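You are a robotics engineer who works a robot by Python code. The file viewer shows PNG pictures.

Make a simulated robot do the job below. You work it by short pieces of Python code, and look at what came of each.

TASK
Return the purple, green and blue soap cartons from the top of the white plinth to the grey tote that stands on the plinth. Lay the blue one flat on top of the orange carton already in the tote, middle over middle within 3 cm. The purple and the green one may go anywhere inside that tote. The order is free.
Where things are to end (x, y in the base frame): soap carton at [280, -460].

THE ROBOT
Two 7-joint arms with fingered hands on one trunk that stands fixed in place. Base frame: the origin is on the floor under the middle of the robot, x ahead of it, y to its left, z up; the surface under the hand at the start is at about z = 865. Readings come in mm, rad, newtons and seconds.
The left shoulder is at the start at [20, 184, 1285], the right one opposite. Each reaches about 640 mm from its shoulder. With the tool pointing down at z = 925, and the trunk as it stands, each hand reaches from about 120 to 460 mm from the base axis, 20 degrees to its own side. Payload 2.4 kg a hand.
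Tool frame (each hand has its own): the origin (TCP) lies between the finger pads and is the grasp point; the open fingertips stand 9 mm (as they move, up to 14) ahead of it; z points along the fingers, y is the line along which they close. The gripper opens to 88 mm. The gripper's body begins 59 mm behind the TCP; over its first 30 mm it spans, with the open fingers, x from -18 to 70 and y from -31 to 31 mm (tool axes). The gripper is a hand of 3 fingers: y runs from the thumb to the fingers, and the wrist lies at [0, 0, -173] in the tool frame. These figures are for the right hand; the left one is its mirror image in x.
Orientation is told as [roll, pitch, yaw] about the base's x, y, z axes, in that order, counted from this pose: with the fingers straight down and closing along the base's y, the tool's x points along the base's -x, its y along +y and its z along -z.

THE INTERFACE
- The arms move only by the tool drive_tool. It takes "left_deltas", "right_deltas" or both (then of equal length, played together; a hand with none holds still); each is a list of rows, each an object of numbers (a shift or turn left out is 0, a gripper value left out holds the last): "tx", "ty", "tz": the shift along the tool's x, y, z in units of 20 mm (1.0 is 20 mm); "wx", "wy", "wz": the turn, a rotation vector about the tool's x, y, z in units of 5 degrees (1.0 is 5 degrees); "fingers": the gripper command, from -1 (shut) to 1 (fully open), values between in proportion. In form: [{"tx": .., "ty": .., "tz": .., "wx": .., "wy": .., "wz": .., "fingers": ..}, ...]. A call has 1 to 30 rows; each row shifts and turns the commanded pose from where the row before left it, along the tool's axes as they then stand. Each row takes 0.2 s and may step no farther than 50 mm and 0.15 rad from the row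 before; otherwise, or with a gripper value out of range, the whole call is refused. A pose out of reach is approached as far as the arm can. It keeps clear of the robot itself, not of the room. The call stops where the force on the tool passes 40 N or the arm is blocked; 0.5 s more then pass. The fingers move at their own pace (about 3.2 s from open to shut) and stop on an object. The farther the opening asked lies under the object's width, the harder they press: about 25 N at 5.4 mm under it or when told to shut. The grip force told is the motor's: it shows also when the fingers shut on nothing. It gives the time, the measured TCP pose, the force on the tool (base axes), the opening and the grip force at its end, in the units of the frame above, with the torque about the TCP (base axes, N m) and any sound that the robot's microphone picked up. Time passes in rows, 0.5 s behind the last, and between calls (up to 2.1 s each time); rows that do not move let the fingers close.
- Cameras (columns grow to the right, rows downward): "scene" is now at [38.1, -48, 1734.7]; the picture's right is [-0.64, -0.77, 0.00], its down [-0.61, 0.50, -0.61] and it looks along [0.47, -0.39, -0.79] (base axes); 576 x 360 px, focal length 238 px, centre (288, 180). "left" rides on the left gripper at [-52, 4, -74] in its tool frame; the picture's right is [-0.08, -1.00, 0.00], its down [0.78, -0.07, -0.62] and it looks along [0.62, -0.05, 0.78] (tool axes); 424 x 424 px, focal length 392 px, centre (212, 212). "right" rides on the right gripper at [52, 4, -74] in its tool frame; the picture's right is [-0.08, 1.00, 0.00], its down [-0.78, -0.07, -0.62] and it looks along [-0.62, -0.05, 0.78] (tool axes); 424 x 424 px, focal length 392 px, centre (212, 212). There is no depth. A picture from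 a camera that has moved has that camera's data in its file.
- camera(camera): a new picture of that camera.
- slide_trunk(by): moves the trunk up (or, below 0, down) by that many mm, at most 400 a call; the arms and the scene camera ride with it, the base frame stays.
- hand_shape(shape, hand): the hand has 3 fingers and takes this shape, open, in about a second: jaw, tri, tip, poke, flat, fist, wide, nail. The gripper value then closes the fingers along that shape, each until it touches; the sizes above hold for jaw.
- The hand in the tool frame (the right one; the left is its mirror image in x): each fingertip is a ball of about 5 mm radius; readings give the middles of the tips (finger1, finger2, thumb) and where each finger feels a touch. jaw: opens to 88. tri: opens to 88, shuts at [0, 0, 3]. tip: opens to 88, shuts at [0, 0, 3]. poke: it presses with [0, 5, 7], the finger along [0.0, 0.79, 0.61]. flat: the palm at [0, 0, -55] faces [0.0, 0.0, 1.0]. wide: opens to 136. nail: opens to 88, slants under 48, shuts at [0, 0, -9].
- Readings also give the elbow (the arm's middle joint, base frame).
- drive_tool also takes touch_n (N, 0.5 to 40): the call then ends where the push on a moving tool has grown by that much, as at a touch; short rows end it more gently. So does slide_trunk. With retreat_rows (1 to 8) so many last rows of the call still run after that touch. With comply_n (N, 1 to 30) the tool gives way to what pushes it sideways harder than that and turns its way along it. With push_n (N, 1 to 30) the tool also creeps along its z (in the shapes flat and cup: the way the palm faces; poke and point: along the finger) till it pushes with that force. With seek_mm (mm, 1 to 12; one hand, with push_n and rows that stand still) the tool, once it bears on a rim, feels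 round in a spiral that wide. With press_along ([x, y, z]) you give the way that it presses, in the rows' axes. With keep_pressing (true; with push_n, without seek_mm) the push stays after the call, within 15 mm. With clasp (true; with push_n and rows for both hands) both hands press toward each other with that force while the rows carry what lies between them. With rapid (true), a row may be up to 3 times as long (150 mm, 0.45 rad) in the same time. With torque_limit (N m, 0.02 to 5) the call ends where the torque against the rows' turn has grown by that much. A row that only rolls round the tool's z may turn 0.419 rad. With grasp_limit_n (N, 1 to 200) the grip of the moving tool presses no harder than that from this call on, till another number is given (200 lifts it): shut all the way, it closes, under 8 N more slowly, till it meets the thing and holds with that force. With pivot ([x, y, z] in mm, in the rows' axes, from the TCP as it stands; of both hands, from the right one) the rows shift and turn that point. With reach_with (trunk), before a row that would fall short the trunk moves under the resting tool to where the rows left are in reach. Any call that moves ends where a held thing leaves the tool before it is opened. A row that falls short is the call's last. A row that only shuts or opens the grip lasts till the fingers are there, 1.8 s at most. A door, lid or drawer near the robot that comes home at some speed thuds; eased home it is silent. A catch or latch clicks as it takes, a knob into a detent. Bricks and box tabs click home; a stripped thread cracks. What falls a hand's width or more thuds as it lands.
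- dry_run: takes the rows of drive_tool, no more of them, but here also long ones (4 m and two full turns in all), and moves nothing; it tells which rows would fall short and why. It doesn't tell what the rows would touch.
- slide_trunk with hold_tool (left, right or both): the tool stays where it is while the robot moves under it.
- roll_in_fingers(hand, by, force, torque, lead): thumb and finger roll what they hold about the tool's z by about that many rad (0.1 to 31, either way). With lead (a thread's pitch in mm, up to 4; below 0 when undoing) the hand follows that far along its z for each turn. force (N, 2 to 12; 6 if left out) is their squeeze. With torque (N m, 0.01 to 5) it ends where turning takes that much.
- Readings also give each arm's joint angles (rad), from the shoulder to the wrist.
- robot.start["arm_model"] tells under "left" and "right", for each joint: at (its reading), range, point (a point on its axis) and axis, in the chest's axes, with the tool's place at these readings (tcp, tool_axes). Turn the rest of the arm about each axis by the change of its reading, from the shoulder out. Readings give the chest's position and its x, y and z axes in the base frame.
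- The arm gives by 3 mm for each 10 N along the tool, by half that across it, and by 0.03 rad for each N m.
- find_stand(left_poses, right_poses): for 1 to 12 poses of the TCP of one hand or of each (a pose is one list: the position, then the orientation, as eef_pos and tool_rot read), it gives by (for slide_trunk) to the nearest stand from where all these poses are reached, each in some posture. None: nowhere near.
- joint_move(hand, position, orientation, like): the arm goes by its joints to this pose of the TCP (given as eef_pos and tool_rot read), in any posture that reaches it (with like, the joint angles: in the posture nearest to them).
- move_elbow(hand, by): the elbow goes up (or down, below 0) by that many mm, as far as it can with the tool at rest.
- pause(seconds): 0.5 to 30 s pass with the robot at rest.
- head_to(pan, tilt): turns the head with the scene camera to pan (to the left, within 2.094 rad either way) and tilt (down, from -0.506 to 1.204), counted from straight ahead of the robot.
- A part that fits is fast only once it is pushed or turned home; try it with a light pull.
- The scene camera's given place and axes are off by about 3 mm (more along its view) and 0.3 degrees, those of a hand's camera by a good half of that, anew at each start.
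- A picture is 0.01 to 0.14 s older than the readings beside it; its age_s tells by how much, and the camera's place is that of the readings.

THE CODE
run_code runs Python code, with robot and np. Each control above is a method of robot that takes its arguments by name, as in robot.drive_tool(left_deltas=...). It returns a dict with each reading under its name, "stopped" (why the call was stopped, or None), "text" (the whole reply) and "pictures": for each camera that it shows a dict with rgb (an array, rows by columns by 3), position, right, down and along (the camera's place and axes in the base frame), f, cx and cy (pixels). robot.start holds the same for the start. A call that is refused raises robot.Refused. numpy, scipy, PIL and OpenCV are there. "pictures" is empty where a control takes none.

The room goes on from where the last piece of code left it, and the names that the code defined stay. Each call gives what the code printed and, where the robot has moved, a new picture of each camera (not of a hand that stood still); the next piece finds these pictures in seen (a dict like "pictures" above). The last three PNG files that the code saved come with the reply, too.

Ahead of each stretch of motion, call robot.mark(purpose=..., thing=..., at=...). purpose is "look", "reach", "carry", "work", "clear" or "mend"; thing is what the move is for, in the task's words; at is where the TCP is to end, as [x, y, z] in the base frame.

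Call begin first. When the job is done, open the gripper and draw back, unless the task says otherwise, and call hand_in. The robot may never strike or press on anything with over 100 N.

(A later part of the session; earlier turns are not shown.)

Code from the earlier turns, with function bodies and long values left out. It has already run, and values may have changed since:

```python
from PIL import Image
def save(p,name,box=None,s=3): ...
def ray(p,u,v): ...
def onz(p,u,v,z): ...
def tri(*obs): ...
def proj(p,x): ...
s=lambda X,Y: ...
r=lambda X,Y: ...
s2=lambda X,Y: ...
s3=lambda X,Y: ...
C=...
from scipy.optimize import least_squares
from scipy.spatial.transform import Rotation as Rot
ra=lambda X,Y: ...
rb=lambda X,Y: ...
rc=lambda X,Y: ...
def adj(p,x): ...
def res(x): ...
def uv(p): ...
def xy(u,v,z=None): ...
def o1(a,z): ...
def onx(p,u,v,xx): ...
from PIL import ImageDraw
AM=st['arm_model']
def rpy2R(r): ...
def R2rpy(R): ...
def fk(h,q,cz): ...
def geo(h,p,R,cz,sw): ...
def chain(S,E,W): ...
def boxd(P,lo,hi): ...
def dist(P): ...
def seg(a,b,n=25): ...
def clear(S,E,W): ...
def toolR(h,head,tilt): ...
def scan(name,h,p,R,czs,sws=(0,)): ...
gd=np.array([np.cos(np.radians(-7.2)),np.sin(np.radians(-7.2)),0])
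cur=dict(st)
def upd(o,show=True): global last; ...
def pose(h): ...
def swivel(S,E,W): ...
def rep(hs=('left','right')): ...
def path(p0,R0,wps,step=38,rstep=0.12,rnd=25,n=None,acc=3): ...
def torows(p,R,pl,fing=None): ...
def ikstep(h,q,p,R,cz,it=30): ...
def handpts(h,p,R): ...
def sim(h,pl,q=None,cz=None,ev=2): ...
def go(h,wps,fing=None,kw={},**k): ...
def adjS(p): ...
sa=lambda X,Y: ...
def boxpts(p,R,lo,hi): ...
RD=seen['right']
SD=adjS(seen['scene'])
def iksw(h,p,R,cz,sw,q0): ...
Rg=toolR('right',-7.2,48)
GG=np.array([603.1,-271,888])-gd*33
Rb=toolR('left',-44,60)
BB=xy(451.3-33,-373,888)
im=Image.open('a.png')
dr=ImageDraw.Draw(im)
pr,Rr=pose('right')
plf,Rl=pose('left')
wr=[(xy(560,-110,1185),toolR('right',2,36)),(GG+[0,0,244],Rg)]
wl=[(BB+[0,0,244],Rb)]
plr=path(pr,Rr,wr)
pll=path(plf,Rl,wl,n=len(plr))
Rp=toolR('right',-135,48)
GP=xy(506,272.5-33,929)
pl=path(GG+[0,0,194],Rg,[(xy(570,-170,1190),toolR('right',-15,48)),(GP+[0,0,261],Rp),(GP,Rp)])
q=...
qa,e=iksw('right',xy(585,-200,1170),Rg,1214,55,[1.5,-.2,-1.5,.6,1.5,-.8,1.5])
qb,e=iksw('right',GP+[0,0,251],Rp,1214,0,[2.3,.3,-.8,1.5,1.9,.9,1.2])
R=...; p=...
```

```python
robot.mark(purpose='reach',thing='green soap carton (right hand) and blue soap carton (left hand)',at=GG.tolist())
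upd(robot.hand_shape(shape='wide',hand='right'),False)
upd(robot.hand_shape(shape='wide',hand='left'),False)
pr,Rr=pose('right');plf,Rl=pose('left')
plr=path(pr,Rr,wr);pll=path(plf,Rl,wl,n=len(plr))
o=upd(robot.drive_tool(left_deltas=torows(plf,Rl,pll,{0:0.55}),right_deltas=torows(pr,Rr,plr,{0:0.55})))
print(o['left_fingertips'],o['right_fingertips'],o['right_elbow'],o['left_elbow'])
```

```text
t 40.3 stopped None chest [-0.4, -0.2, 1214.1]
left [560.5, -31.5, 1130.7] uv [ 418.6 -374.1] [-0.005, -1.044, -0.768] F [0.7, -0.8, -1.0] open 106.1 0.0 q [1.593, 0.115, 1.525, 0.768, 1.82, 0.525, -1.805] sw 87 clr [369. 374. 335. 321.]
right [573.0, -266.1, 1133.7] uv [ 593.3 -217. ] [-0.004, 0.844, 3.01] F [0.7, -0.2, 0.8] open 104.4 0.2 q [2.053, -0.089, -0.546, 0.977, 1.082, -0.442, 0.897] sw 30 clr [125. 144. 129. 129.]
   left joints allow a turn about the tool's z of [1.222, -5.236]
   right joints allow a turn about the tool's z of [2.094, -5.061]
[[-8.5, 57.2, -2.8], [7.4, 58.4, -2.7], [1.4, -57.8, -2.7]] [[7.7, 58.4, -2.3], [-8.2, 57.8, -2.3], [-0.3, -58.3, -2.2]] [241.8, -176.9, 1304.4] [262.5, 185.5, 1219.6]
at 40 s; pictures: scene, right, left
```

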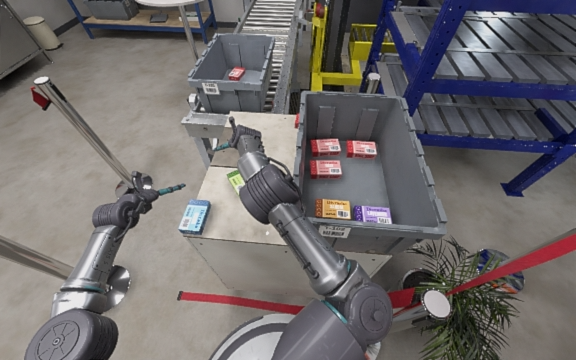

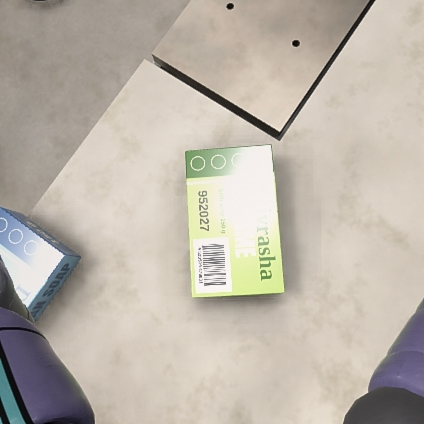

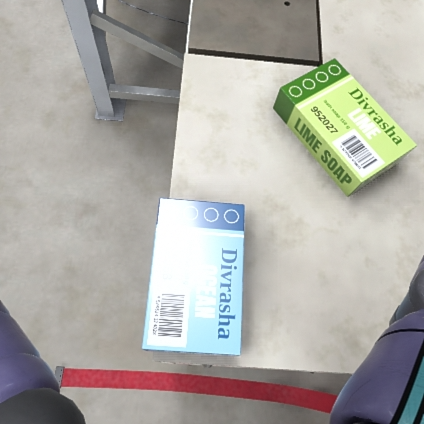

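```python
RE=seen['right'];LE=seen['left']
def rect(p,pts,z):
    q=np.array([onz(p,*a,z) for a in pts]) # far-left, far-right, near-right, near-left
    d=(q[0]+q[1]-q[2]-q[3])/2
    print(q.mean(0).round(1),uv(q.mean(0)).round(1),'head',round(np.degrees(np.arctan2(d[1],d[0])),1),[round(float(np.linalg.norm(q[i]-q[(i+1)%4])),1) for i in range(4)])
    return q
rect(RE,[(185,150),(271,145),(284,292),(192,297)],899)
rect(LE,[(160,198),(245,203),(240,355),(142,349)],899)
print(tri((RE,271,145),(LE,336,58)),tri((RE,284,292),(LE,417,145)))
o=upd(robot.move_elbow(hand='right',by=-42))
```

```text
[ 600.4 -274.9  899. ] [ 618.9 -230.2  899. ] head -7.3 [74.0, 123.3, 74.1, 124.6]
[581.8 -58.4 899. ] [ 452.7 -370.1  899. ] head -45.0 [74.4, 125.8, 74.3, 124.1]
(array([ 658.56739747, -319.66363663,  896.6056823 ]), [1.2723471931614558, 1.2723471931616954]) (array([ 535.49926402, -303.93358855,  896.19630842]), [1.5006134973980654, 1.500613497398058])
t 41.6 stopped None chest [-0.3, -0.3, 1214.0]
left [560.5, -32.1, 1131.7] uv [ 419.  -373.6] [-0.005, -1.044, -0.768] F [-0.1, 0.0, 0.4] open 106.1 0.1 q [1.593, 0.112, 1.529, 0.761, 1.822, 0.527, -1.81] sw 87 clr [368. 374. 335. 322.]
right [573.9, -266.9, 1133.3] uv [ 594.5 -217.1] [-0.003, 0.844, 3.012] F [-0.4, 0.9, -0.2] open 104.4 0.1 q [1.834, -0.274, -1.159, 0.974, 1.719, -0.745, 0.806] sw 66 clr [111. 120. 115. 129.]
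at 42 s; pictures: scene
```

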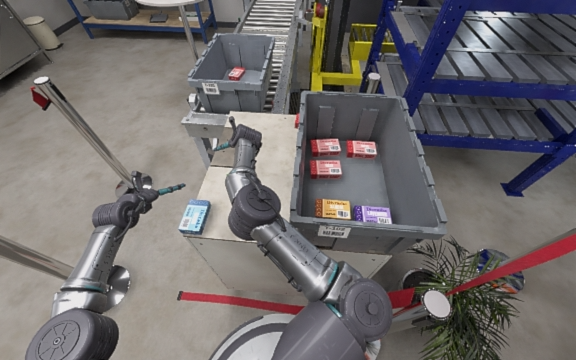

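```python
pts=fk('right',cur['right_joint angles'],1214)[2]
cc=[clear(*(pts[[1,3,5]]-[0,0,dz])).min() for dz in range(0,250,15)];print(np.round(cc))
if min(cc)>15:
    o=upd(robot.slide_trunk(by=-195))
```

```text
[111.  99.  87.  75.  63.  51.  41.  32.  26.  23.  23.  23.  23.  24.
  29.  36.  39.]
t 44.5 stopped None chest [-0.3, -0.2, 1018.1]
left [561.4, -32.7, 937.1] uv [ 420.1 -373.8] [-0.005, -1.044, -0.768] F [-0.3, -0.2, 0.2] open 106.1 0.1 q [1.593, 0.108, 1.536, 0.754, 1.824, 0.532, -1.815] sw 88 clr [319. 309. 159. 145.]
right [573.2, -267.8, 938.1] uv [ 594.7 -216. ] [-0.003, 0.844, 3.01] F [0.1, 0.6, 0.5] open 104.4 0.0 q [1.827, -0.281, -1.183, 0.979, 1.738, -0.759, 0.806] sw 68 clr [37. 34. 25. 69.]
at 45 s; pictures: scene, right, left
```

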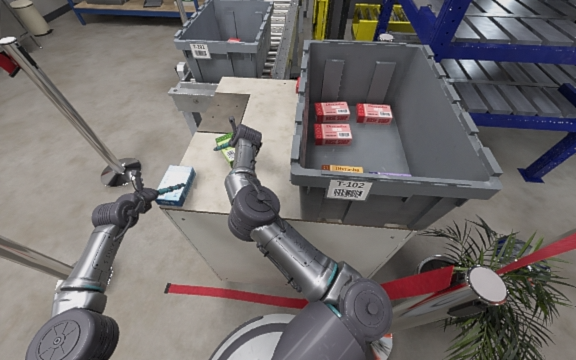

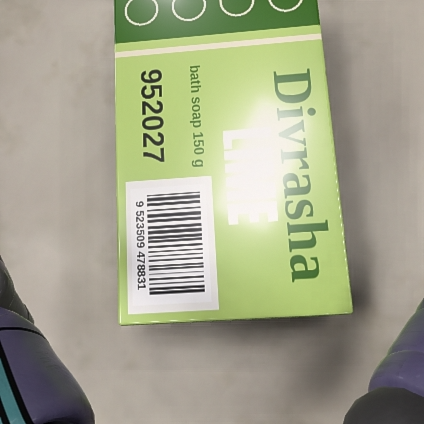

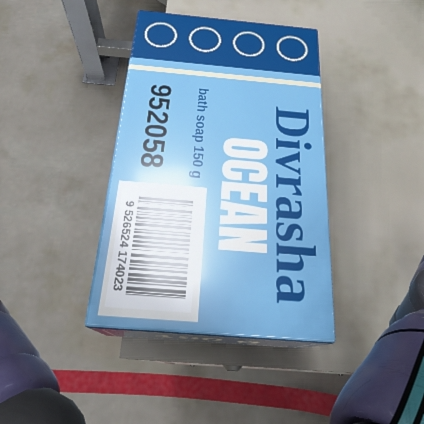

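```python
RF=seen['right'];LF_=seen['left']
for z in(897,899):
    qg=rect(RF,[(114,0),(317,0),(353,313),(120,324)],z)
    qb_=rect(LF_,[(138,11),(319,26),(335,343),(85,326)],z)
    print((qg[2]+qg[3])/2,uv((qb_[2]+qb_[3])/2))
print(tri((RE,284,292),(RF,353,313)),tri((RE,192,297),(RF,120,324)))
print(tri((LE,160,198),(LF_,138,11)),tri((LE,245,203),(LF_,319,26)),tri((LE,240,355),(LF_,335,343)),tri((LE,142,349),(LF_,85,326)))
```

```text
[ 596.7 -272.4  897. ] [ 614.5 -229.3  897. ] head -7.2 [76.7, 112.4, 75.8, 120.5]
[583.2 -60.3 897. ] [ 455.  -369.7  897. ] head -44.9 [77.1, 129.6, 76.0, 127.0]
[ 538.89243614 -265.09059015  897.        ] [ 390.83574745 -369.59026113  897.        ]
[ 596.  -272.3  899. ] [ 614.  -228.8  899. ] head -7.2 [75.5, 110.7, 74.6, 118.7]
[582.4 -59.3 899. ] [ 453.8 -369.9  899. ] head -44.9 [75.8, 127.5, 74.7, 125.0]
[ 539.07478336 -265.14843995  899.        ] [ 390.68328225 -369.73351822  899.        ]
(array([ 533.39159473, -304.47769433,  890.44758117]), [0.3522983632142514, 0.35229836321429236]) (array([ 544.23627213, -231.52948148,  909.5390011 ]), [0.29997802856317013, 0.2999780285631274])
(array([650.70435959, -74.85498411, 901.32808842]), [0.14264172020382127, 0.14264172020391466]) (array([ 599.7411247 , -128.39799872,  901.99678959]), [0.04927103877160869, 0.04927103877169993]) (array([511.85088233, -40.26749828, 901.94537902]), [0.11694613001822204, 0.11694613001800788]) (array([563.92701089,  11.94086581, 899.00652555]), [0.32148674461133364, 0.3214867446113471])
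at 45 s; pictures: none, as the robot has not moved
```

```python
GG=np.array([539.1,-265.1,887.5])+gd*31;Rg=toolR('right',-7.2,48)
BB=xy(421.5,-369.8,887);Rb=toolR('left',-44.7,60)
robot.mark(purpose='reach',thing='green soap carton (right hand) and blue soap carton (left hand)',at=GG.tolist())
pr,Rr=pose('right');plf,Rl=pose('left')
plr=path(pr,Rr,[(GG+[0,0,25],Rg),(GG,Rg)],rnd=5,acc=1,n=11);pll=path(plf,Rl,[(BB+[0,0,25],Rb),(BB,Rb)],rnd=5,acc=1,n=11)
o=upd(robot.drive_tool(left_deltas=torows(plf,Rl,pll),right_deltas=torows(pr,Rr,plr),touch_n=6))
```

```text
t 47.3 stopped None chest [-0.5, -0.3, 1018.1]
left [559.6, -35.7, 887.7] uv [ 420.9 -370.5] [-0.007, -1.051, -0.769] F [0.3, -0.3, 4.0] open 106.3 0.0 q [1.477, 0.094, 1.543, 0.73, 1.815, 0.443, -1.888] sw 90 clr [306. 296. 121. 107.]
right [568.6, -268.4, 887.3] uv [ 591.8 -212.3] [0.0, 0.833, 3.01] F [-0.3, -0.1, -0.4] open 104.4 0.0 q [1.752, -0.279, -1.101, 1.018, 1.834, -0.658, 0.67] sw 64 clr [41. 37. 36. 80.]
   left_touch [None, None, [3.4, -39.1, -31.2]]
   left joints allow a turn about the tool's z of [1.047, -5.236]
   right joints allow a turn about the tool's z of [2.269, -4.189]
at 47 s; pictures: scene, right, left
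```

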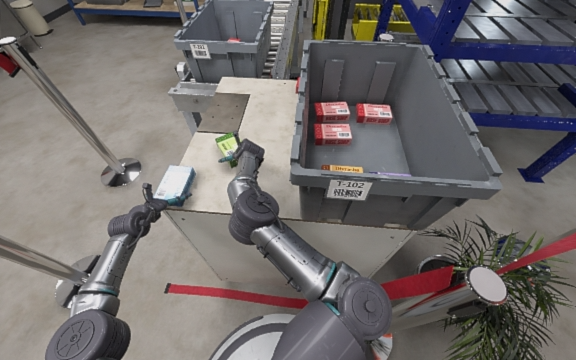

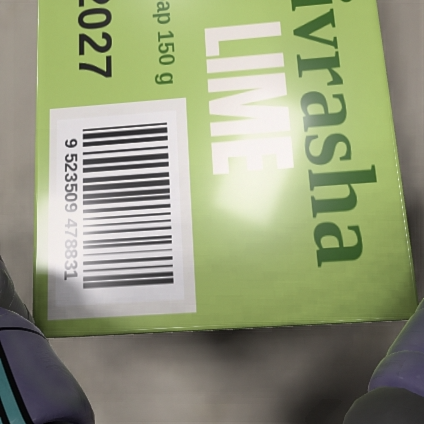

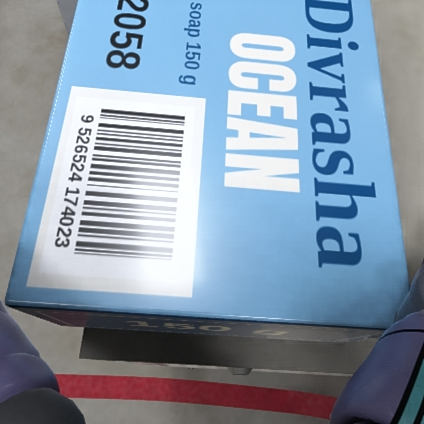

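```python
print([uv(onz(seen['left'],*a,900)).round(1).tolist() for a in[(5,303),(72,0),(380,0),(407,270)]])
o=upd(robot.drive_tool(left_deltas=[{'tz':-0.2,'fingers':-1},{'fingers':-1}]+[{}]*4,right_deltas=[{'fingers':-1},{'fingers':-1}]+[{}]*4,grasp_limit_n=18))
print(o['left_fingertips'],o['right_fingertips'])
```

```text
[[389.7, -407.0, 900.0], [461.5, -408.8, 900.0], [472.9, -331.4, 900.0], [400.8, -333.9, 900.0]]
t 49.0 stopped None chest [-0.3, -0.2, 1018.1]
left [556.9, -31.6, 889.5] uv [ 416.1 -371.4] [0.006, -1.052, -0.777] F [0.5, -0.8, 1.4] open 88.7 9.6 q [1.487, 0.117, 1.518, 0.775, 1.792, 0.429, -1.845] sw 88 clr [311. 301. 124. 110.]
right [568.9, -268.3, 887.6] uv [ 592.  -212.6] [0.0, 0.833, 3.01] F [-0.3, 1.7, 1.4] open 84.8 17.9 q [1.754, -0.279, -1.101, 1.018, 1.834, -0.66, 0.67] sw 64 clr [41. 37. 36. 80.]
   left_mean force [-0.08, -0.6, 1.79]
   left_touch [[-8.3, 36.5, 3.4], None, [3.9, -39.2, -29.7]]
   right_mean force [0.09, 0.02, 0.39]
   right_touch [[7.7, 36.8, 4.3], [-9.8, 36.2, -28.2], [-2.1, -38.9, -19.9]]
   left joints allow a turn about the tool's z of [1.047, -5.236]
   right joints allow a turn about the tool's z of [2.269, -4.189]
[[-7.8, 39.6, 3.1], [8.4, 53.2, 0.7], [0.4, -58.7, -2.2]] [[8.0, 40.6, 4.0], [-8.5, 51.0, 1.8], [-0.1, -47.6, 3.3]]
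at 49 s; pictures: scene, right, left
```

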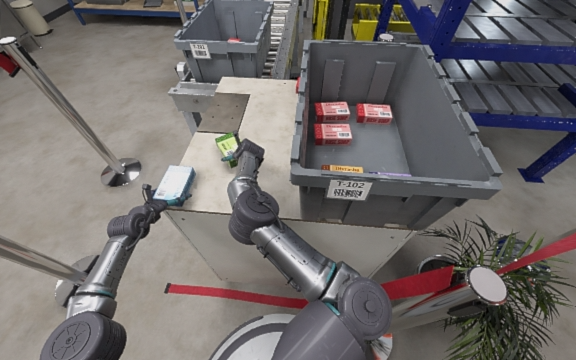

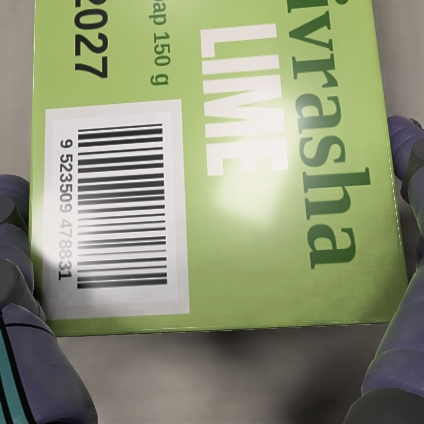

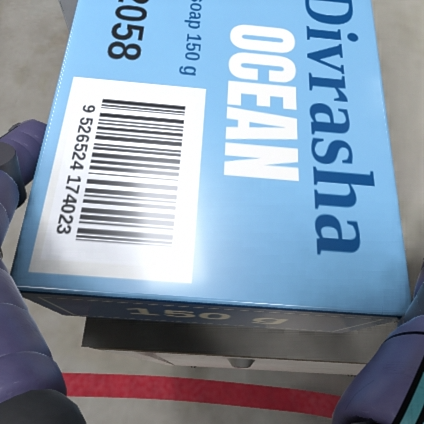

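```python
o=robot.camera(camera='left')
print(o['text'])
```

```text
taken
at 49 s; pictures: none, as the robot has not moved
```

```python
robot.mark(purpose='carry',thing='green soap carton (right hand) and blue soap carton (left hand)',at=GP.tolist())
pr,Rr=pose('right');plf,Rl=pose('left')
plr=path(pr,Rr,[(pr+[-6,0,22],Rr)],acc=3,n=7);pll=path(plf,Rl,[(plf+[0,0,12],Rl),(plf+xy(4,32,20),Rl)],rnd=5,acc=3,n=7)
o=upd(robot.drive_tool(left_deltas=torows(plf,Rl,pll),right_deltas=torows(pr,Rr,plr)))
print(o['left_fingertips'],o['right_fingertips'])
```

```text
t 50.8 stopped None chest [-0.0, -0.3, 1018.0]
left [536.5, -59.2, 907.6] uv [ 421.2 -337.5] [0.008, -1.05, -0.783] F [-0.7, -0.2, -1.6] open 72.5 18.0 q [1.614, 0.124, 1.347, 0.963, 1.614, 0.37, -1.442] sw 78 clr [322. 312. 135. 121.]
right [563.1, -270.8, 909.0] uv [ 589.7 -206.7] [0.0, 0.832, 3.01] F [0.7, -0.6, -1.8] open 75.5 17.9 q [1.819, -0.304, -1.101, 1.082, 1.81, -0.702, 0.663] sw 64 clr [43. 41. 29. 70.]
   left_touch [[-7.5, 32.3, 4.2], [7.0, 35.1, -24.0], [1.0, -38.8, -21.1]]
   right_touch [[8.0, 36.2, 3.3], [-7.1, 37.0, -24.7], [-0.7, -36.4, -18.0]]
   left joints allow a turn about the tool's z of [1.571, -5.061]
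   right joints allow a turn about the tool's z of [2.269, -3.84]
[[-7.5, 35.7, 4.3], [7.9, 39.8, 5.8], [0.4, -43.9, 2.9]] [[8.0, 39.0, 5.1], [-8.0, 43.7, 4.0], [0.0, -41.1, 4.2]]
at 51 s; pictures: scene, right, left
```

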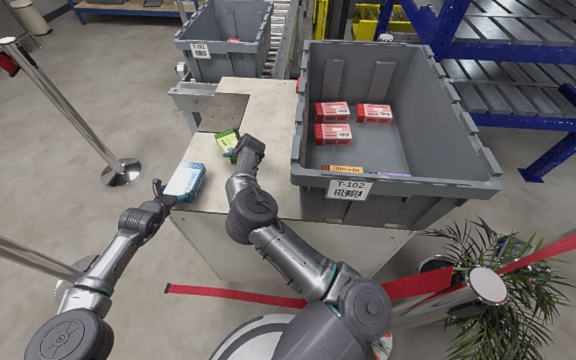

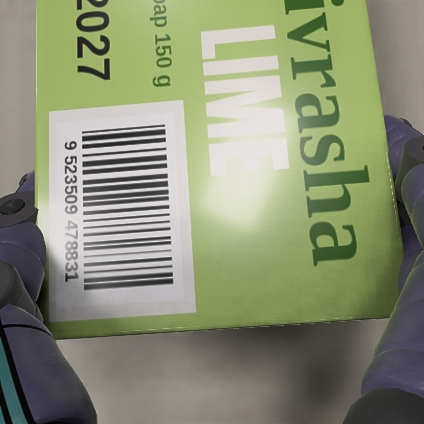

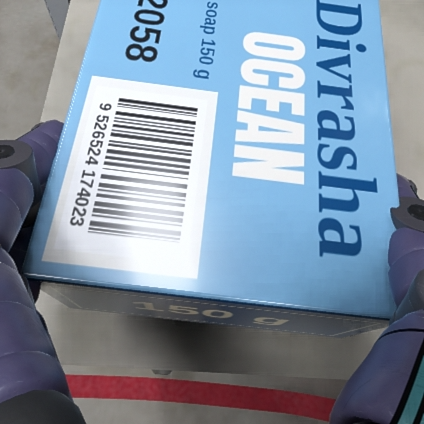

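```python
pts=fk('right',cur['right_joint angles'],1018)[2]
cc=[clear(*(pts[[1,3,5]]+[0,0,dz])).min() for dz in range(0,200,15)];print(np.round(cc))
if min(cc)>15:
    o=upd(robot.slide_trunk(by=185))
for u_,v_ in((455,-150),(455,-135),(470,-140)):
    scan('regrasp','right',xy(u_,v_,887),toolR('right',-45,0),(1203,),(-15,0,15,30))
```

```text
[ 29.  25.  25.  25.  25.  25.  29.  35.  44.  54.  66.  78.  91. 105.]
t 53.7 stopped None chest [0.3, -0.4, 1205.7]
left [537.1, -59.1, 1092.6] uv [ 421.6 -338. ] [0.008, -1.05, -0.783] F [0.2, -0.1, -1.1] open 73.4 18.4 q [1.618, 0.119, 1.326, 0.956, 1.639, 0.354, -1.45] sw 77 clr [368. 374. 296. 282.]
right [563.7, -269.8, 1095.2] uv [ 589.4 -207.8] [0.0, 0.832, 3.01] F [0.0, 0.0, -1.5] open 75.7 17.5 q [1.792, -0.309, -1.147, 1.077, 1.843, -0.721, 0.672] sw 66 clr [100. 109.  95.  98.]
   left_touch [[-6.1, 33.3, 4.3], [6.8, 35.3, -23.7], [-0.3, -41.1, 1.7]]
   right_touch [[8.3, 36.9, 4.0], [-8.5, 36.7, -25.2], [-0.3, -37.1, -18.4]]
regrasp wrist [ 455. -150. 1060.]
   1203 432 [14, 21, 27, 31]
regrasp wrist [ 455. -135. 1060.]
   1203 423 [12, 20, 26, 30]
regrasp wrist [ 470. -140. 1060.]
   1203 437 [6, 12, 17, 21]
at 54 s; pictures: scene, right, left
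```

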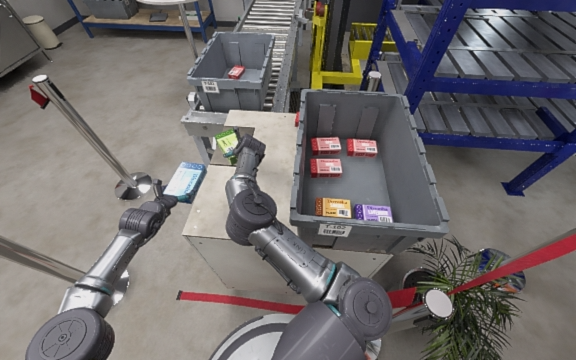

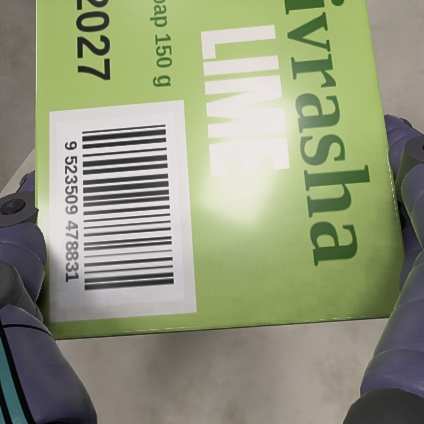

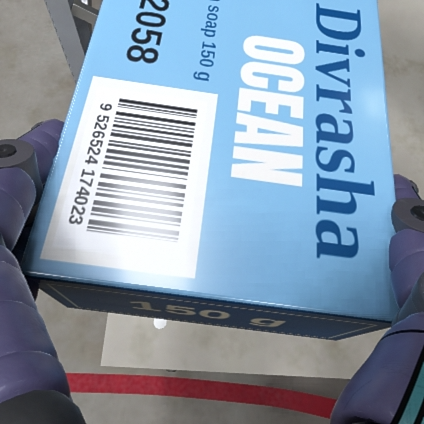

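```python
pr,Rr=pose('right');plf,Rl=pose('left')
Rb2=toolR('left',-33,60);BS=xy(410,-135,888)
pll=path(plf,Rl,[(BS+[0,0,55],Rb2),(BS+[0,0,20],Rb2)],rnd=12,step=30)
plr=path(pr,Rr,[(xy(585,-200,1175),Rg)],n=len(pll))
sim('left',pll);sim('right',plr,ev=5)
rl,rr=torows(plf,Rl,pll),torows(pr,Rr,plr)
d=robot.dry_run(left_deltas=torows(plf,Rl,pll+[(BS-[0,0,4],Rb2)]),right_deltas=rr+[{}]);print(d['text'])
if 'every row is in reach' in d['text']:
    robot.mark(purpose='carry',thing='blue soap carton',at=BS.tolist())
    o=upd(robot.drive_tool(left_deltas=rl,right_deltas=rr))
```

```text
0 [ 421. -330. 1087.] [ 1.64  0.11  1.26  1.    1.55  0.31 -1.3 ] e 0.0 sw 73 arm 273 hand 208
2 [ 419. -292. 1059.] [ 1.66  0.06  1.13  1.16  0.87  0.31 -0.48] e 0.0 sw 66 arm 227 hand 180
4 [ 416. -246. 1025.] [ 1.48  0.03  1.28  1.25  0.52  0.55 -0.29] e 0.0 sw 79 arm 176 hand 146
6 [ 414. -201.  991.] [ 1.34 -0.08  1.32  1.25  0.31  0.72 -0.16] e 0.0 sw 86 arm 129 hand 112
8 [ 411. -155.  958.] [ 1.2  -0.22  1.3   1.17  0.17  0.83 -0.06] e 0.0 sw 92 arm 87 hand 78
10 [ 410. -135.  917.] [ 1.07 -0.33  1.25  0.97  0.04  0.78  0.02] e 0.0 sw 96 arm 85 hand 38
11 [ 410. -135.  908.] [ 1.04 -0.34  1.24  0.91  0.01  0.75  0.04] e 0.0 sw 96 arm 88 hand 29
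0 [ 589. -208. 1098.] [ 1.8  -0.31 -1.15  1.08  1.84 -0.73  0.68] e 0.0 sw 67 arm 97 hand 119
5 [ 587. -204. 1135.] [ 1.88 -0.32 -1.18  1.1   1.77 -0.8   0.73] e 0.0 sw 68 arm 115 hand 127
10 [ 585. -200. 1172.] [ 1.94 -0.32 -1.22  1.08  1.7  -0.87  0.79] e 0.1 sw 69 arm 127 hand 136
11 [ 585. -200. 1175.] [ 1.95 -0.32 -1.22  1.08  1.7  -0.88  0.79] e 0.0 sw 69 arm 128 hand 137
every row is in reach
left fingertips at the last pose, as now bent (base frame): [[410.0, -169.0, 890.0], [407.0, -161.0, 875.0], [363.0, -233.0, 883.0]]
right fingertips at the last pose, as now bent (base frame): [[558.0, -312.0, 1179.0], [546.0, -316.0, 1167.0], [562.0, -232.0, 1173.0]]
t 56.5 stopped None chest [0.1, -0.4, 1205.8]
left [384.7, -193.8, 908.5] uv [ 409.1 -135. ] [-0.005, -1.042, -0.574] F [-0.8, 0.1, -1.8] open 74.1 18.5 q [1.025, -0.333, 1.271, 0.923, 0.005, 0.752, 0.007] sw 98 clr [273. 263. 102.  88.]
right [555.5, -272.5, 1174.1] uv [ 585.5 -200.1] [-0.005, 0.842, 3.018] F [0.1, -0.2, -1.7] open 75.5 18.3 q [1.97, -0.316, -1.18, 1.094, 1.682, -0.859, 0.773] sw 66 clr [130. 145. 140. 153.]
   left_touch [[-7.6, 33.6, 4.0], [7.7, 34.6, -22.6], [-0.4, -38.9, -18.1]]
   right_touch [[8.2, 37.3, 3.7], [-9.0, 37.1, -25.7], [0.5, -37.5, -18.3]]
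   left joints allow a turn about the tool's z of [3.316, -1.571]
   right joints allow a turn about the tool's z of [2.094, -3.84]
at 57 s; pictures: scene, right, left
```

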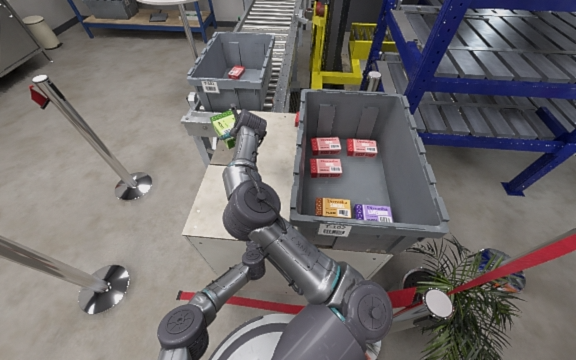

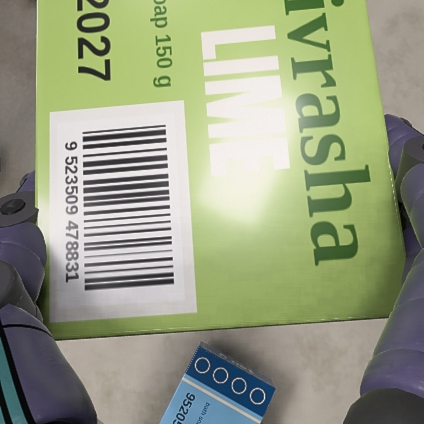

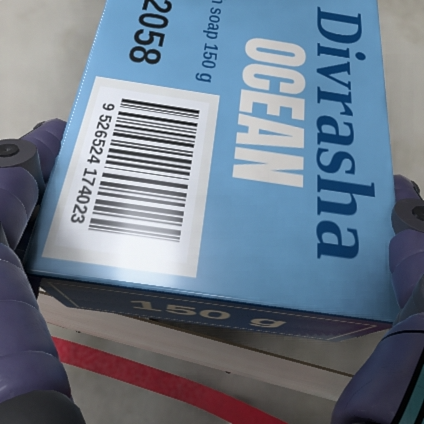

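```python
p,R=pose('left')
o=go('left',[(np.r_[p[:2],882],R)],step=4,acc=1,kw=dict(touch_n=4))
```

```text
t 58.4 stopped stopped in row 7 (left hand): the force on the tool changed by as much as was asked; the commanded pose now lies on the row's line, as far along as the tool got chest [0.0, -0.3, 1205.7]
left [387.7, -195.0, 891.0] uv [ 412.  -136.3] [-0.007, -1.046, -0.573] F [-0.4, 0.5, -1.6] open 72.4 18.1 q [0.972, -0.374, 1.244, 0.792, -0.052, 0.677, 0.054] sw 99 clr [266. 256. 103.  89.]
right [555.3, -272.6, 1174.1] uv [ 585.4 -199.9] [-0.005, 0.842, 3.016] F [0.1, -0.2, -1.8] open 76.3 18.0 q [1.97, -0.316, -1.18, 1.094, 1.682, -0.859, 0.773] sw 66 clr [130. 145. 139. 153.]
   left_touch [[-6.9, 31.7, 3.4], [7.0, 34.8, -23.4], [0.5, -42.3, 2.0]]
   right_touch [[6.6, 37.6, 4.2], [-9.0, 36.7, -25.6], [-1.0, -35.9, -18.3]]
   left joints allow a turn about the tool's z of [3.142, -1.047]
   stopped in row 7 (left hand) the force on the tool changed by as much as was asked; the commanded pose now lies on the row's line, as far along as the tool got
at 58 s; pictures: scene, left
```

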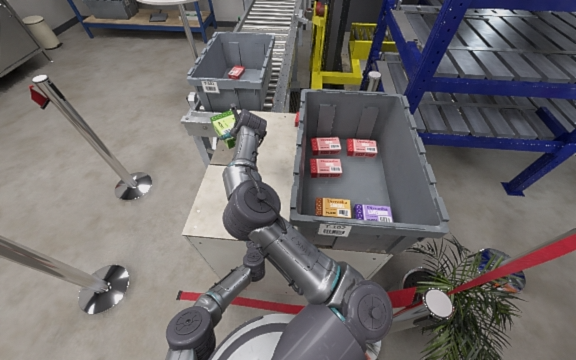

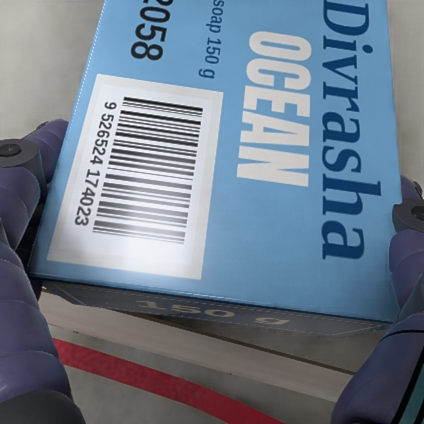

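```python
p,R=pose('left')
PARK=np.array([345,30,1010.])
pl=path(p,R,[(p-R[:,2]*35+[0,0,35],R),(PARK,toolR('left',-25,55))],rnd=12,step=32,acc=4)
rows=[{'fingers':0.6}]+torows(p,R,pl)
d=robot.dry_run(left_deltas=rows);print(d['text'])
if 'every row is in reach' in d['text']:
    robot.mark(purpose='clear',thing='blue soap carton',at=PARK.tolist())
    o=upd(robot.drive_tool(left_deltas=rows))
```

```text
every row is in reach
left fingertips at the last pose, as now bent (base frame): [[364.0, 59.0, 1014.0], [359.0, 65.0, 1000.0], [324.0, -11.0, 1009.0]]
t 62.8 stopped None chest [0.0, -0.2, 1206.0]
left [341.5, 29.7, 1009.2] uv [ 220.5 -262.5] [0.004, -0.966, -0.439] F [0.1, 0.0, -0.4] open 106.2 0.0 q [1.351, 0.641, 1.311, 2.304, 0.188, 1.244, -0.028] sw 89 clr [438. 475. 287. 273.]
right [555.4, -272.4, 1174.2] uv [ 585.3 -200.1] [-0.005, 0.842, 3.018] F [1.1, 0.0, -1.7] open 76.3 18.3 q [1.97, -0.316, -1.18, 1.094, 1.684, -0.857, 0.773] sw 66 clr [130. 145. 140. 153.]
   right_touch [[7.4, 37.5, 4.7], [-8.7, 37.2, -26.6], [-1.7, -36.7, -17.8]]
   left joints allow a turn about the tool's z of [4.538, -4.189]
at 63 s; pictures: scene, left
```

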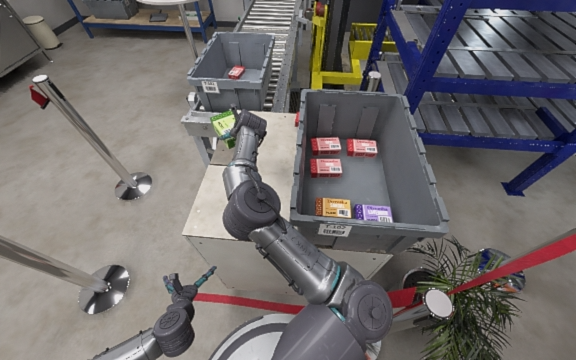

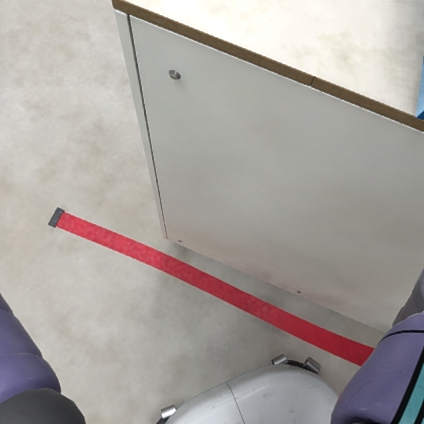

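```python
RG=robot.camera(camera='right')['pictures']['right'];save(RG,'a.png',None,2)
pr,Rr=pose('right')
qg=rect(RG,[(38,0),(369,0),(403,316),(35,338)],pr[2]+12.5)
ne=(qg[2]+qg[3])/2-pr;print('near end',ne@gd,ne@np.array([-gd[1],gd[0],0]))
Rp=toolR('right',-135,48);GP=xy(506,272.8-62.5-ne@gd,930);print(uv(GP))
cz=cur['chest position'][2];H=GP+[0,0,262]
qa=np.array(cur['right_joint angles']);qb,e=iksw('right',H,Rp,cz,-6,[2.3,.3,-.8,1.5,1.9,.9,1.2]);print(qb.round(2),e)
cs=[]
for t in np.linspace(0,1,11):
    p,R,pts,_=fk('right',qa+(qb-qa)*t,cz);cs.append(dist(handpts('right',p,R)))
print(np.round(cs))
if e<1 and min(cs)>60:
    robot.mark(purpose='carry',thing='green soap carton',at=GP.tolist())
    o=upd(robot.joint_move(hand='right',position=H.tolist(),orientation=R2rpy(Rp).tolist(),like=qb.tolist()))
```

```text
[ 558.6 -272.4 1186.7] [ 587.7 -202.4 1186.7] head -7.3 [72.1, 64.3, 68.9, 72.7]
near end -31.028847596782875 0.3964114713712029
[506.        241.3288476 930.       ]
[ 2.74  0.45 -0.63  1.48  2.15  1.31  0.44] 0.12582848877598837
[138. 123. 121. 139. 151. 159. 168. 173. 154. 140. 103.]
Traceback (most recent call last):
  File "code36", line 15, in <module>
    o=upd(robot.joint_move(hand='right',position=H.tolist(),orientation=R2rpy(Rp).tolist(),like=qb.tolist()))
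          ~~~~~~~~~~~~~~~~^^^^^^^^^^^^^^^^^^^^^^^^^^^^^^^^^^^^^^^^^^^^^^^^^^^^^^^^^^^^^^^^^^^^^^^^^^^^^^^^^^
Refused: it found no way there; nothing moved
at 63 s; pictures: scene, a.png
```

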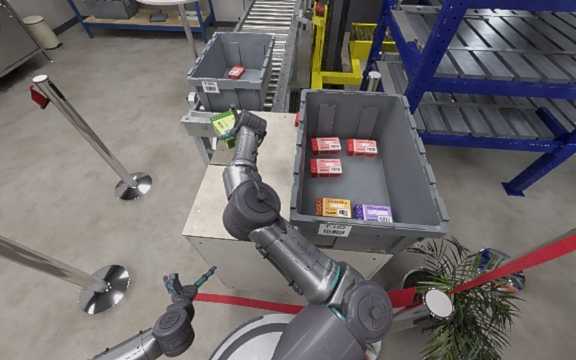

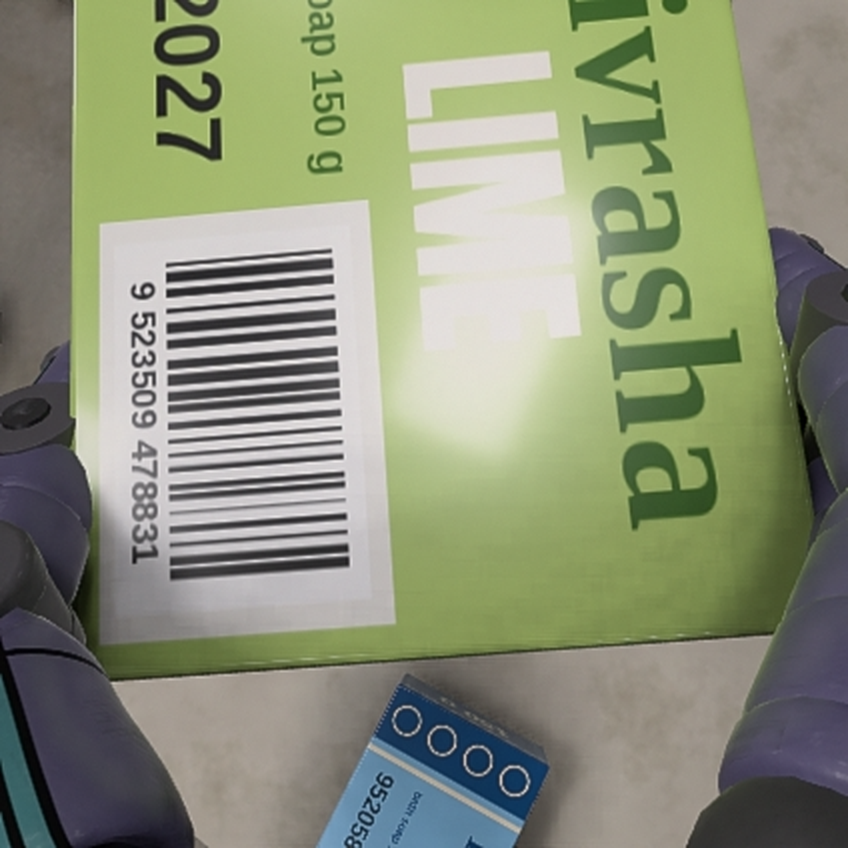

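```python
def jpath(qa,qb,n,cz,off,acc=4):
    f=np.cumsum(np.minimum(1,np.minimum(np.arange(1,n+1),np.arange(n,0,-1))/acc));f/=f[-1]
    out=[]
    for t in f:
        p,R,_,_=fk('right',qa+(qb-qa)*t,cz);out.append((p+off*(1-t),Rot.from_matrix(R).as_matrix()))
    return out
H=GP+[0,0,235]
qb,e=iksw('right',H,Rp,cz,-6,[2.3,.3,-.8,1.5,1.9,.9,1.2])
off=pr-fk('right',qa,cz)[0];print(off)
pl=jpath(qa,qb,22,cz,off)
q=sim('right',pl)
q=sim('right',path(H,Rp,[(GP,Rp)]),q=q)
print(robot.dry_run(right_deltas=torows(pr,Rr,pl))['text'])
```

```text
[ 0.72743787 -1.01126008 -1.02604867]
0 [ 592. -195. 1179.] [ 1.97 -0.3  -1.18  1.09  1.7  -0.83  0.77] e 0.0 sw 66 arm 130 hand 134
2 [ 620. -166. 1204.] [ 1.99 -0.26 -1.2   1.12  1.77 -0.73  0.76] e 0.0 sw 66 arm 131 hand 121
4 [ 656. -108. 1237.] [ 2.01 -0.2  -1.24  1.17  1.87 -0.57  0.78] e 0.0 sw 66 arm 132 hand 109
6 [ 678.  -41. 1261.] [ 2.03 -0.15 -1.28  1.22  1.91 -0.42  0.85] e 0.0 sw 66 arm 133 hand 122
8 [ 685.   29. 1271.] [ 2.05 -0.1  -1.3   1.26  1.77 -0.27  1.09] e 0.0 sw 64 arm 134 hand 136
10 [ 677.   96. 1269.] [ 1.99 -0.06 -1.42  1.31  1.39 -0.26  1.65] e 0.0 sw 70 arm 128 hand 143
12 [ 655.  154. 1254.] [ 1.85 -0.03 -1.63  1.35  1.23 -0.44  2.04] e 0.1 sw 83 arm 107 hand 152
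14 [ 623.  198. 1231.] [ 1.76  0.01 -1.73  1.4   1.12 -0.63  2.26] e 0.0 sw 90 arm 89 hand 157
16 [ 584.  227. 1204.] [ 1.72  0.03 -1.76  1.45  1.02 -0.82  2.38] e 0.0 sw 93 arm 78 hand 135
18 [ 540.  240. 1180.] [ 1.7   0.04 -1.76  1.49  0.93 -1.01  2.42] e 0.0 sw 93 arm 73 hand 122
20 [ 512.  242. 1167.] [ 1.69  0.04 -1.75  1.52  0.86 -1.12  2.42] e 0.0 sw 93 arm 72 hand 94
21 [ 506.  241. 1165.] [ 1.69  0.04 -1.74  1.53  0.85 -1.14  2.42] e 0.1 sw 92 arm 71 hand 88
0 [ 506.  241. 1154.] [ 1.67  0.04 -1.72  1.54  0.87 -1.12  2.43] e 0.0 sw 92 arm 66 hand 84
2 [ 506.  241. 1098.] [ 1.55  0.02 -1.62  1.58  0.96 -1.03  2.49] e 0.0 sw 93 arm 36 hand 66
4 [ 506.  241. 1031.] [ 1.41  0.03 -1.5   1.55  1.05 -0.95  2.59] e 0.0 sw 94 arm -1 hand 65
6 [506. 241. 964.] [ 1.25  0.05 -1.41  1.43  1.11 -0.9   2.73] e 0.0 sw 96 arm -36 hand 65
8 [506. 241. 930.] [ 1.16  0.08 -1.37  1.33  1.12 -0.89  2.83] e 0.0 sw 97 arm -47 hand 51
every row is in reach
right fingertips at the last pose, as now bent (base frame): [[152.0, -505.0, 1169.0], [154.0, -493.0, 1157.0], [212.0, -558.0, 1163.0]]
at 63 s; pictures: scene
```

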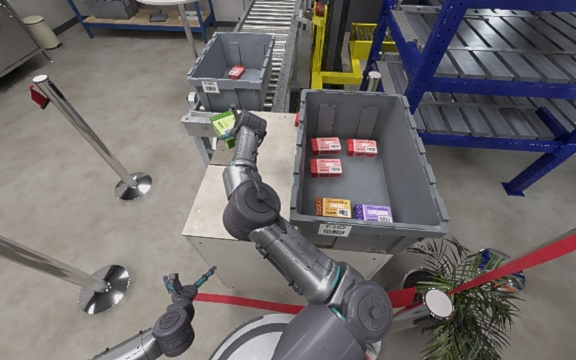

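```python
for sw0 in(25,10):
  for sw1 in(20,0,-15):
    qa2,e=iksw('right',pr,Rr,cz,sw0,qa)
    qb,e=iksw('right',H,Rp,cz,sw1,[2.3,.3,-.8,1.5,1.9,.9,1.2])
    pl=jpath(qa2,qb,24,cz,np.zeros(3));print(sw0,sw1,qa2.round(2),geo('right',pr,Rr,cz,np.radians(sw0))[1][2]-cur['right_elbow'][2])
    q=sim('right',pl,ev=12)
    q=sim('right',path(H,Rp,[(GP,Rp)]),q=q,ev=100)
```

```text
25 20 [ 2.23 -0.07 -0.5   1.09  0.94 -0.49  0.93] 46.61569905305805
0 [ 589. -197. 1177.] [ 1.97 -0.31 -1.18  1.09  1.7  -0.84  0.77] e 0.1 sw 66 arm 129 hand 135
12 [ 669.   65. 1241.] [ 1.89 -0.14 -1.48  1.33  1.36 -0.36  1.71] e 0.0 sw 77 arm 116 hand 114
23 [ 506.  241. 1165.] [ 1.68  0.04 -1.76  1.53  0.87 -1.15  2.41] e 0.1 sw 94 arm 69 hand 88
0 [ 506.  241. 1154.] [ 1.66  0.04 -1.74  1.54  0.89 -1.13  2.42] e 0.0 sw 94 arm 63 hand 84
8 [506. 241. 930.] [ 1.15  0.07 -1.39  1.33  1.14 -0.9   2.82] e 0.0 sw 98 arm -48 hand 51
25 0 [ 2.23 -0.07 -0.5   1.09  0.94 -0.49  0.93] 46.61569905305805
0 [ 590. -197. 1178.] [ 1.97 -0.3  -1.18  1.09  1.7  -0.84  0.77] e 0.1 sw 66 arm 130 hand 135
12 [ 669.   74. 1254.] [ 1.94 -0.12 -1.46  1.33  1.37 -0.34  1.74] e 0.0 sw 75 arm 123 hand 128
23 [ 506.  241. 1165.] [ 1.7   0.04 -1.74  1.53  0.85 -1.14  2.42] e 0.0 sw 92 arm 72 hand 88
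0 [ 506.  241. 1154.] [ 1.67  0.04 -1.72  1.54  0.87 -1.12  2.43] e 0.0 sw 92 arm 66 hand 84
8 [506. 241. 930.] [ 1.17  0.08 -1.37  1.33  1.12 -0.89  2.83] e 0.0 sw 97 arm -47 hand 51
25 -15 [ 2.23 -0.07 -0.5   1.09  0.94 -0.49  0.93] 46.61569905305805
0 [ 590. -197. 1178.] [ 1.97 -0.3  -1.18  1.09  1.7  -0.84  0.77] e 0.0 sw 66 arm 130 hand 135
12 [ 670.   86. 1261.] [ 1.96 -0.1  -1.46  1.33  1.35 -0.33  1.79] e 0.1 sw 73 arm 125 hand 137
23 [ 506.  241. 1165.] [ 1.7   0.04 -1.73  1.53  0.84 -1.14  2.43] e 0.1 sw 92 arm 74 hand 88
0 [ 506.  241. 1154.] [ 1.68  0.04 -1.71  1.54  0.85 -1.12  2.44] e 0.0 sw 92 arm 68 hand 84
8 [506. 241. 930.] [ 1.17  0.08 -1.36  1.33  1.11 -0.88  2.83] e 0.0 sw 96 arm -47 hand 51
10 20 [ 2.28  0.05 -0.27  1.09  0.5  -0.4   1.18] 54.000779551049845
0 [ 589. -198. 1176.] [ 1.97 -0.31 -1.18  1.09  1.7  -0.84  0.77] e 0.1 sw 66 arm 129 hand 135
12 [ 672.   53. 1233.] [ 1.93 -0.14 -1.38  1.33  1.39 -0.29  1.63] e 0.0 sw 72 arm 120 hand 105
23 [ 506.  241. 1165.] [ 1.69  0.04 -1.75  1.53  0.86 -1.15  2.42] e 0.0 sw 93 arm 71 hand 88
0 [ 506.  241. 1154.] [ 1.67  0.04 -1.73  1.54  0.87 -1.13  2.42] e 0.0 sw 93 arm 65 hand 84
8 [506. 241. 930.] [ 1.16  0.08 -1.38  1.33  1.13 -0.9   2.82] e 0.0 sw 97 arm -48 hand 51
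10 0 [ 2.28  0.05 -0.27  1.09  0.5  -0.4   1.18] 54.000779551049845
0 [ 589. -198. 1177.] [ 1.97 -0.3  -1.18  1.09  1.7  -0.84  0.77] e 0.1 sw 66 arm 130 hand 136
12 [ 673.   58. 1253.] [ 2.04 -0.11 -1.28  1.33  1.33 -0.2   1.65] e 0.1 sw 64 arm 133 hand 123
23 [ 506.  241. 1165.] [ 1.72  0.04 -1.72  1.53  0.82 -1.13  2.44] e 0.0 sw 91 arm 76 hand 88
0 [ 506.  241. 1154.] [ 1.69  0.03 -1.7   1.54  0.84 -1.11  2.45] e 0.0 sw 91 arm 70 hand 84
8 [506. 241. 930.] [ 1.18  0.08 -1.35  1.33  1.09 -0.87  2.84] e 0.0 sw 95 arm -46 hand 51
10 -15 [ 2.28  0.05 -0.27  1.09  0.5  -0.4   1.18] 54.000779551049845
0 [ 589. -198. 1178.] [ 1.97 -0.3  -1.18  1.09  1.7  -0.84  0.77] e 0.0 sw 66 arm 130 hand 136
12 [ 675.   68. 1266.] [ 2.36  0.08 -0.81  1.33  1.68  0.22  0.91] e 0.0 sw 29 arm 146 hand 135
23 [ 506.  241. 1165.] [ 2.61  0.38 -0.72  1.53  2.3   1.14  0.42] e 0.0 sw 6 arm 150 hand 88
0 [ 506.  241. 1154.] [ 2.59  0.39 -0.72  1.54  2.3   1.11  0.45] e 0.0 sw 6 arm 141 hand 84
8 [506. 241. 930.] [ 1.8   0.59 -0.41  1.33  2.28  0.77  0.85] e 0.0 sw 17 arm 23 hand 51
at 63 s; pictures: none, as the robot has not moved
```

```python
def track(pl,q,w,lam):
    q=np.array(q,float);lo,hi=np.array(AM['right']['range']).T;Wi=np.diag(1/np.array(w));mx=0;q5=0
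    for p,R in pl:
        q0=q.copy()
        for _ in range(40):
            a,A,pts,ax=fk('right',q,cz)
            e=np.r_[(p-a)/1000,Rot.from_matrix(R@A.T).as_rotvec()*0.3]
            if np.linalg.norm(e)<2e-4:break
            J=np.r_[np.cross(ax,(a-pts)/1000).T,ax.T*0.3]
            q=np.clip(q+Wi@J.T@np.linalg.solve(J@Wi@J.T+lam*np.eye(6),e),lo,hi)
        mx=max(mx,abs(q-q0).max());q5=max(q5,q[4])
    pts=fk('right',q,cz)[2]
    return round(swivel(*pts[[1,3,5]])),round(float(mx),2),round(float(q5),2)
for sw0,sw1 in((10,-15),(0,-25),(-10,-30),(-25,-40)):
    qa2,e=iksw('right',pr,Rr,cz,sw0,[2.28,0.1,-0.1,1.09,0.2,-0.4,1.3])
    qb,e=iksw('right',H,Rp,cz,sw1,[2.3,.3,-.8,1.5,1.9,.9,1.2])
    pl=jpath(qa2,qb,24,cz,np.zeros(3))
    tilt=max(np.degrees(np.arccos(min(1,(R@Rg.T)[2,2]))) for p,R in pl)
    print(sw0,sw1,round(tilt),[track(pl,qa,w,lam) for w in([1]*7,[2,2,2,2,1,1,1]) for lam in(1e-5,2e-3)],'elbow first',track(pl,iksw('right',pr,Rr,cz,20,qa)[0],[1]*7,1e-4))
for tl in(70,80,90):
  for z in(1200,1240):
    for W in(xy(490,-10,0),xy(520,10,0)):
      Rm=toolR('right',-60,tl);pm=W+173*Rm[:,2];pm[2]=z
      pl=path(pr,Rr,[(pm,Rm),(H,Rp)],rnd=60)
      print(tl,z,uv(W)[:2].round(),len(pl),[track(pl,qa,w,lam) for w in([1]*7,[2,2,2,2,1,1,1]) for lam in(1e-5,2e-3)])
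```

```text
10 -15 35 [(6, 0.28, 2.3), (8, 0.21, 2.34), (85, 0.49, 2.07), (85, 0.45, 2.07)] elbow first (-3, 0.12, 2.17)
0 -25 41 [(17, 0.13, 2.5), (18, 0.13, 2.51), (19, 0.13, 2.54), (21, 0.13, 2.57)] elbow first (-26, 0.13, 1.86)
-10 -30 47 [(27, 0.13, 2.68), (26, 0.13, 2.67), (29, 0.13, 2.72), (29, 0.13, 2.73)] elbow first (-50, 0.15, 1.56)
-25 -40 56 [(32, 0.15, 2.86), (33, 0.15, 2.86), (35, 0.14, 2.86), (35, 0.14, 2.86)] elbow first (-66, 0.29, 1.34)
70 1200 [490. -10.] 22 [(93, 0.28, 1.88), (94, 0.27, 1.88), (86, 0.3, 1.87), (87, 0.3, 1.87)]
70 1200 [520.  10.] 22 [(94, 0.27, 1.86), (95, 0.27, 1.87), (88, 0.29, 1.85), (89, 0.29, 1.86)]
70 1240 [490. -10.] 22 [(95, 0.2, 1.76), (95, 0.2, 1.76), (88, 0.22, 1.75), (88, 0.22, 1.75)]
70 1240 [520.  10.] 22 [(96, 0.2, 1.76), (97, 0.2, 1.76), (89, 0.22, 1.74), (89, 0.22, 1.75)]
80 1200 [490. -10.] 23 [(23, 0.13, 2.61), (24, 0.14, 2.62), (30, 0.13, 2.74), (30, 0.13, 2.75)]
80 1200 [520.  10.] 23 [(22, 0.14, 2.6), (23, 0.14, 2.6), (29, 0.13, 2.72), (29, 0.13, 2.73)]
80 1240 [490. -10.] 23 [(15, 0.21, 2.45), (17, 0.19, 2.5), (21, 0.19, 2.57), (24, 0.17, 2.62)]
80 1240 [520.  10.] 23 [(13, 0.23, 2.43), (16, 0.21, 2.48), (19, 0.21, 2.53), (22, 0.19, 2.59)]
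90 1200 [490. -10.] 24 [(36, 0.2, 2.86), (36, 0.2, 2.86), (36, 0.21, 2.86), (36, 0.21, 2.86)]
90 1200 [520.  10.] 24 [(36, 0.17, 2.86), (36, 0.16, 2.86), (36, 0.18, 2.86), (36, 0.18, 2.86)]
90 1240 [490. -10.] 24 [(36, 0.16, 2.86), (36, 0.16, 2.86), (36, 0.18, 2.86), (36, 0.17, 2.86)]
90 1240 [520.  10.] 24 [(34, 0.14, 2.82), (33, 0.14, 2.81), (36, 0.16, 2.86), (36, 0.15, 2.86)]
at 63 s; pictures: none, as the robot has not moved
```

```python
qa2,e=iksw('right',pr,Rr,cz,0,[2.28,0.1,-0.1,1.09,0.2,-0.4,1.3])
qb,e=iksw('right',H,Rp,cz,-25,[2.3,.3,-.8,1.5,1.9,.9,1.2])
pl=jpath(qa2,qb,24,cz,np.zeros(3));rows=torows(pr,Rr,pl)
print([round(dist(handpts('right',*a))) for a in pl])
d=robot.dry_run(right_deltas=rows);print(d['text'])
if 'every row is in reach' in d['text']:
    robot.mark(purpose='carry',thing='green soap carton',at=GP.tolist())
    o=upd(robot.drive_tool(right_deltas=rows))
    p,R=pose('right');q=sim('right',path(p,R,[(GP,Rp)]))
```

```text
[137, 136, 135, 134, 132, 129, 127, 127, 131, 134, 140, 145, 144, 145, 146, 148, 150, 152, 149, 136, 127, 109, 95, 88]
every row is in reach
right fingertips at the last pose, as now bent (base frame): [[152.0, -506.0, 1169.0], [154.0, -493.0, 1157.0], [212.0, -558.0, 1163.0]]
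t 68.0 stopped None chest [-0.2, -0.5, 1205.6]
left [341.3, 29.2, 1009.2] uv [ 220.7 -262. ] [0.004, -0.966, -0.439] F [-0.6, -1.7, 0.0] open 106.2 0.0 q [1.353, 0.641, 1.311, 2.304, 0.19, 1.244, -0.028] sw 88 clr [438. 475. 287. 273.]
right [185.9, -528.4, 1163.7] uv [505.1 242.2] [0.005, 0.834, 0.789] F [-0.2, -1.1, -1.2] open 76.4 18.2 q [2.512, 0.276, -0.852, 1.541, 2.512, 1.03, 0.291] sw 18 clr [156. 213. 165. 151.]
   right_touch [[8.5, 37.1, 3.8], [-9.9, 37.2, -26.1], [-1.0, -36.8, -18.1]]
   right joints allow a turn about the tool's z of [2.793, -3.665]
0 [ 505.  242. 1153.] [ 2.48  0.29 -0.84  1.55  2.51  1.    0.32] e 0.0 sw 18 arm 141 hand 83
2 [ 505.  242. 1097.] [ 2.34  0.33 -0.8   1.58  2.51  0.87  0.44] e 0.0 sw 21 arm 99 hand 65
4 [ 506.  242. 1030.] [ 2.12  0.39 -0.72  1.55  2.52  0.75  0.56] e 0.0 sw 25 arm 66 hand 65
6 [506. 241. 963.] [ 1.87  0.45 -0.61  1.43  2.54  0.68  0.66] e 0.0 sw 28 arm 38 hand 65
8 [506. 241. 930.] [ 1.74  0.47 -0.55  1.33  2.56  0.68  0.7 ] e 0.0 sw 30 arm 18 hand 51
at 68 s; pictures: scene, right
```

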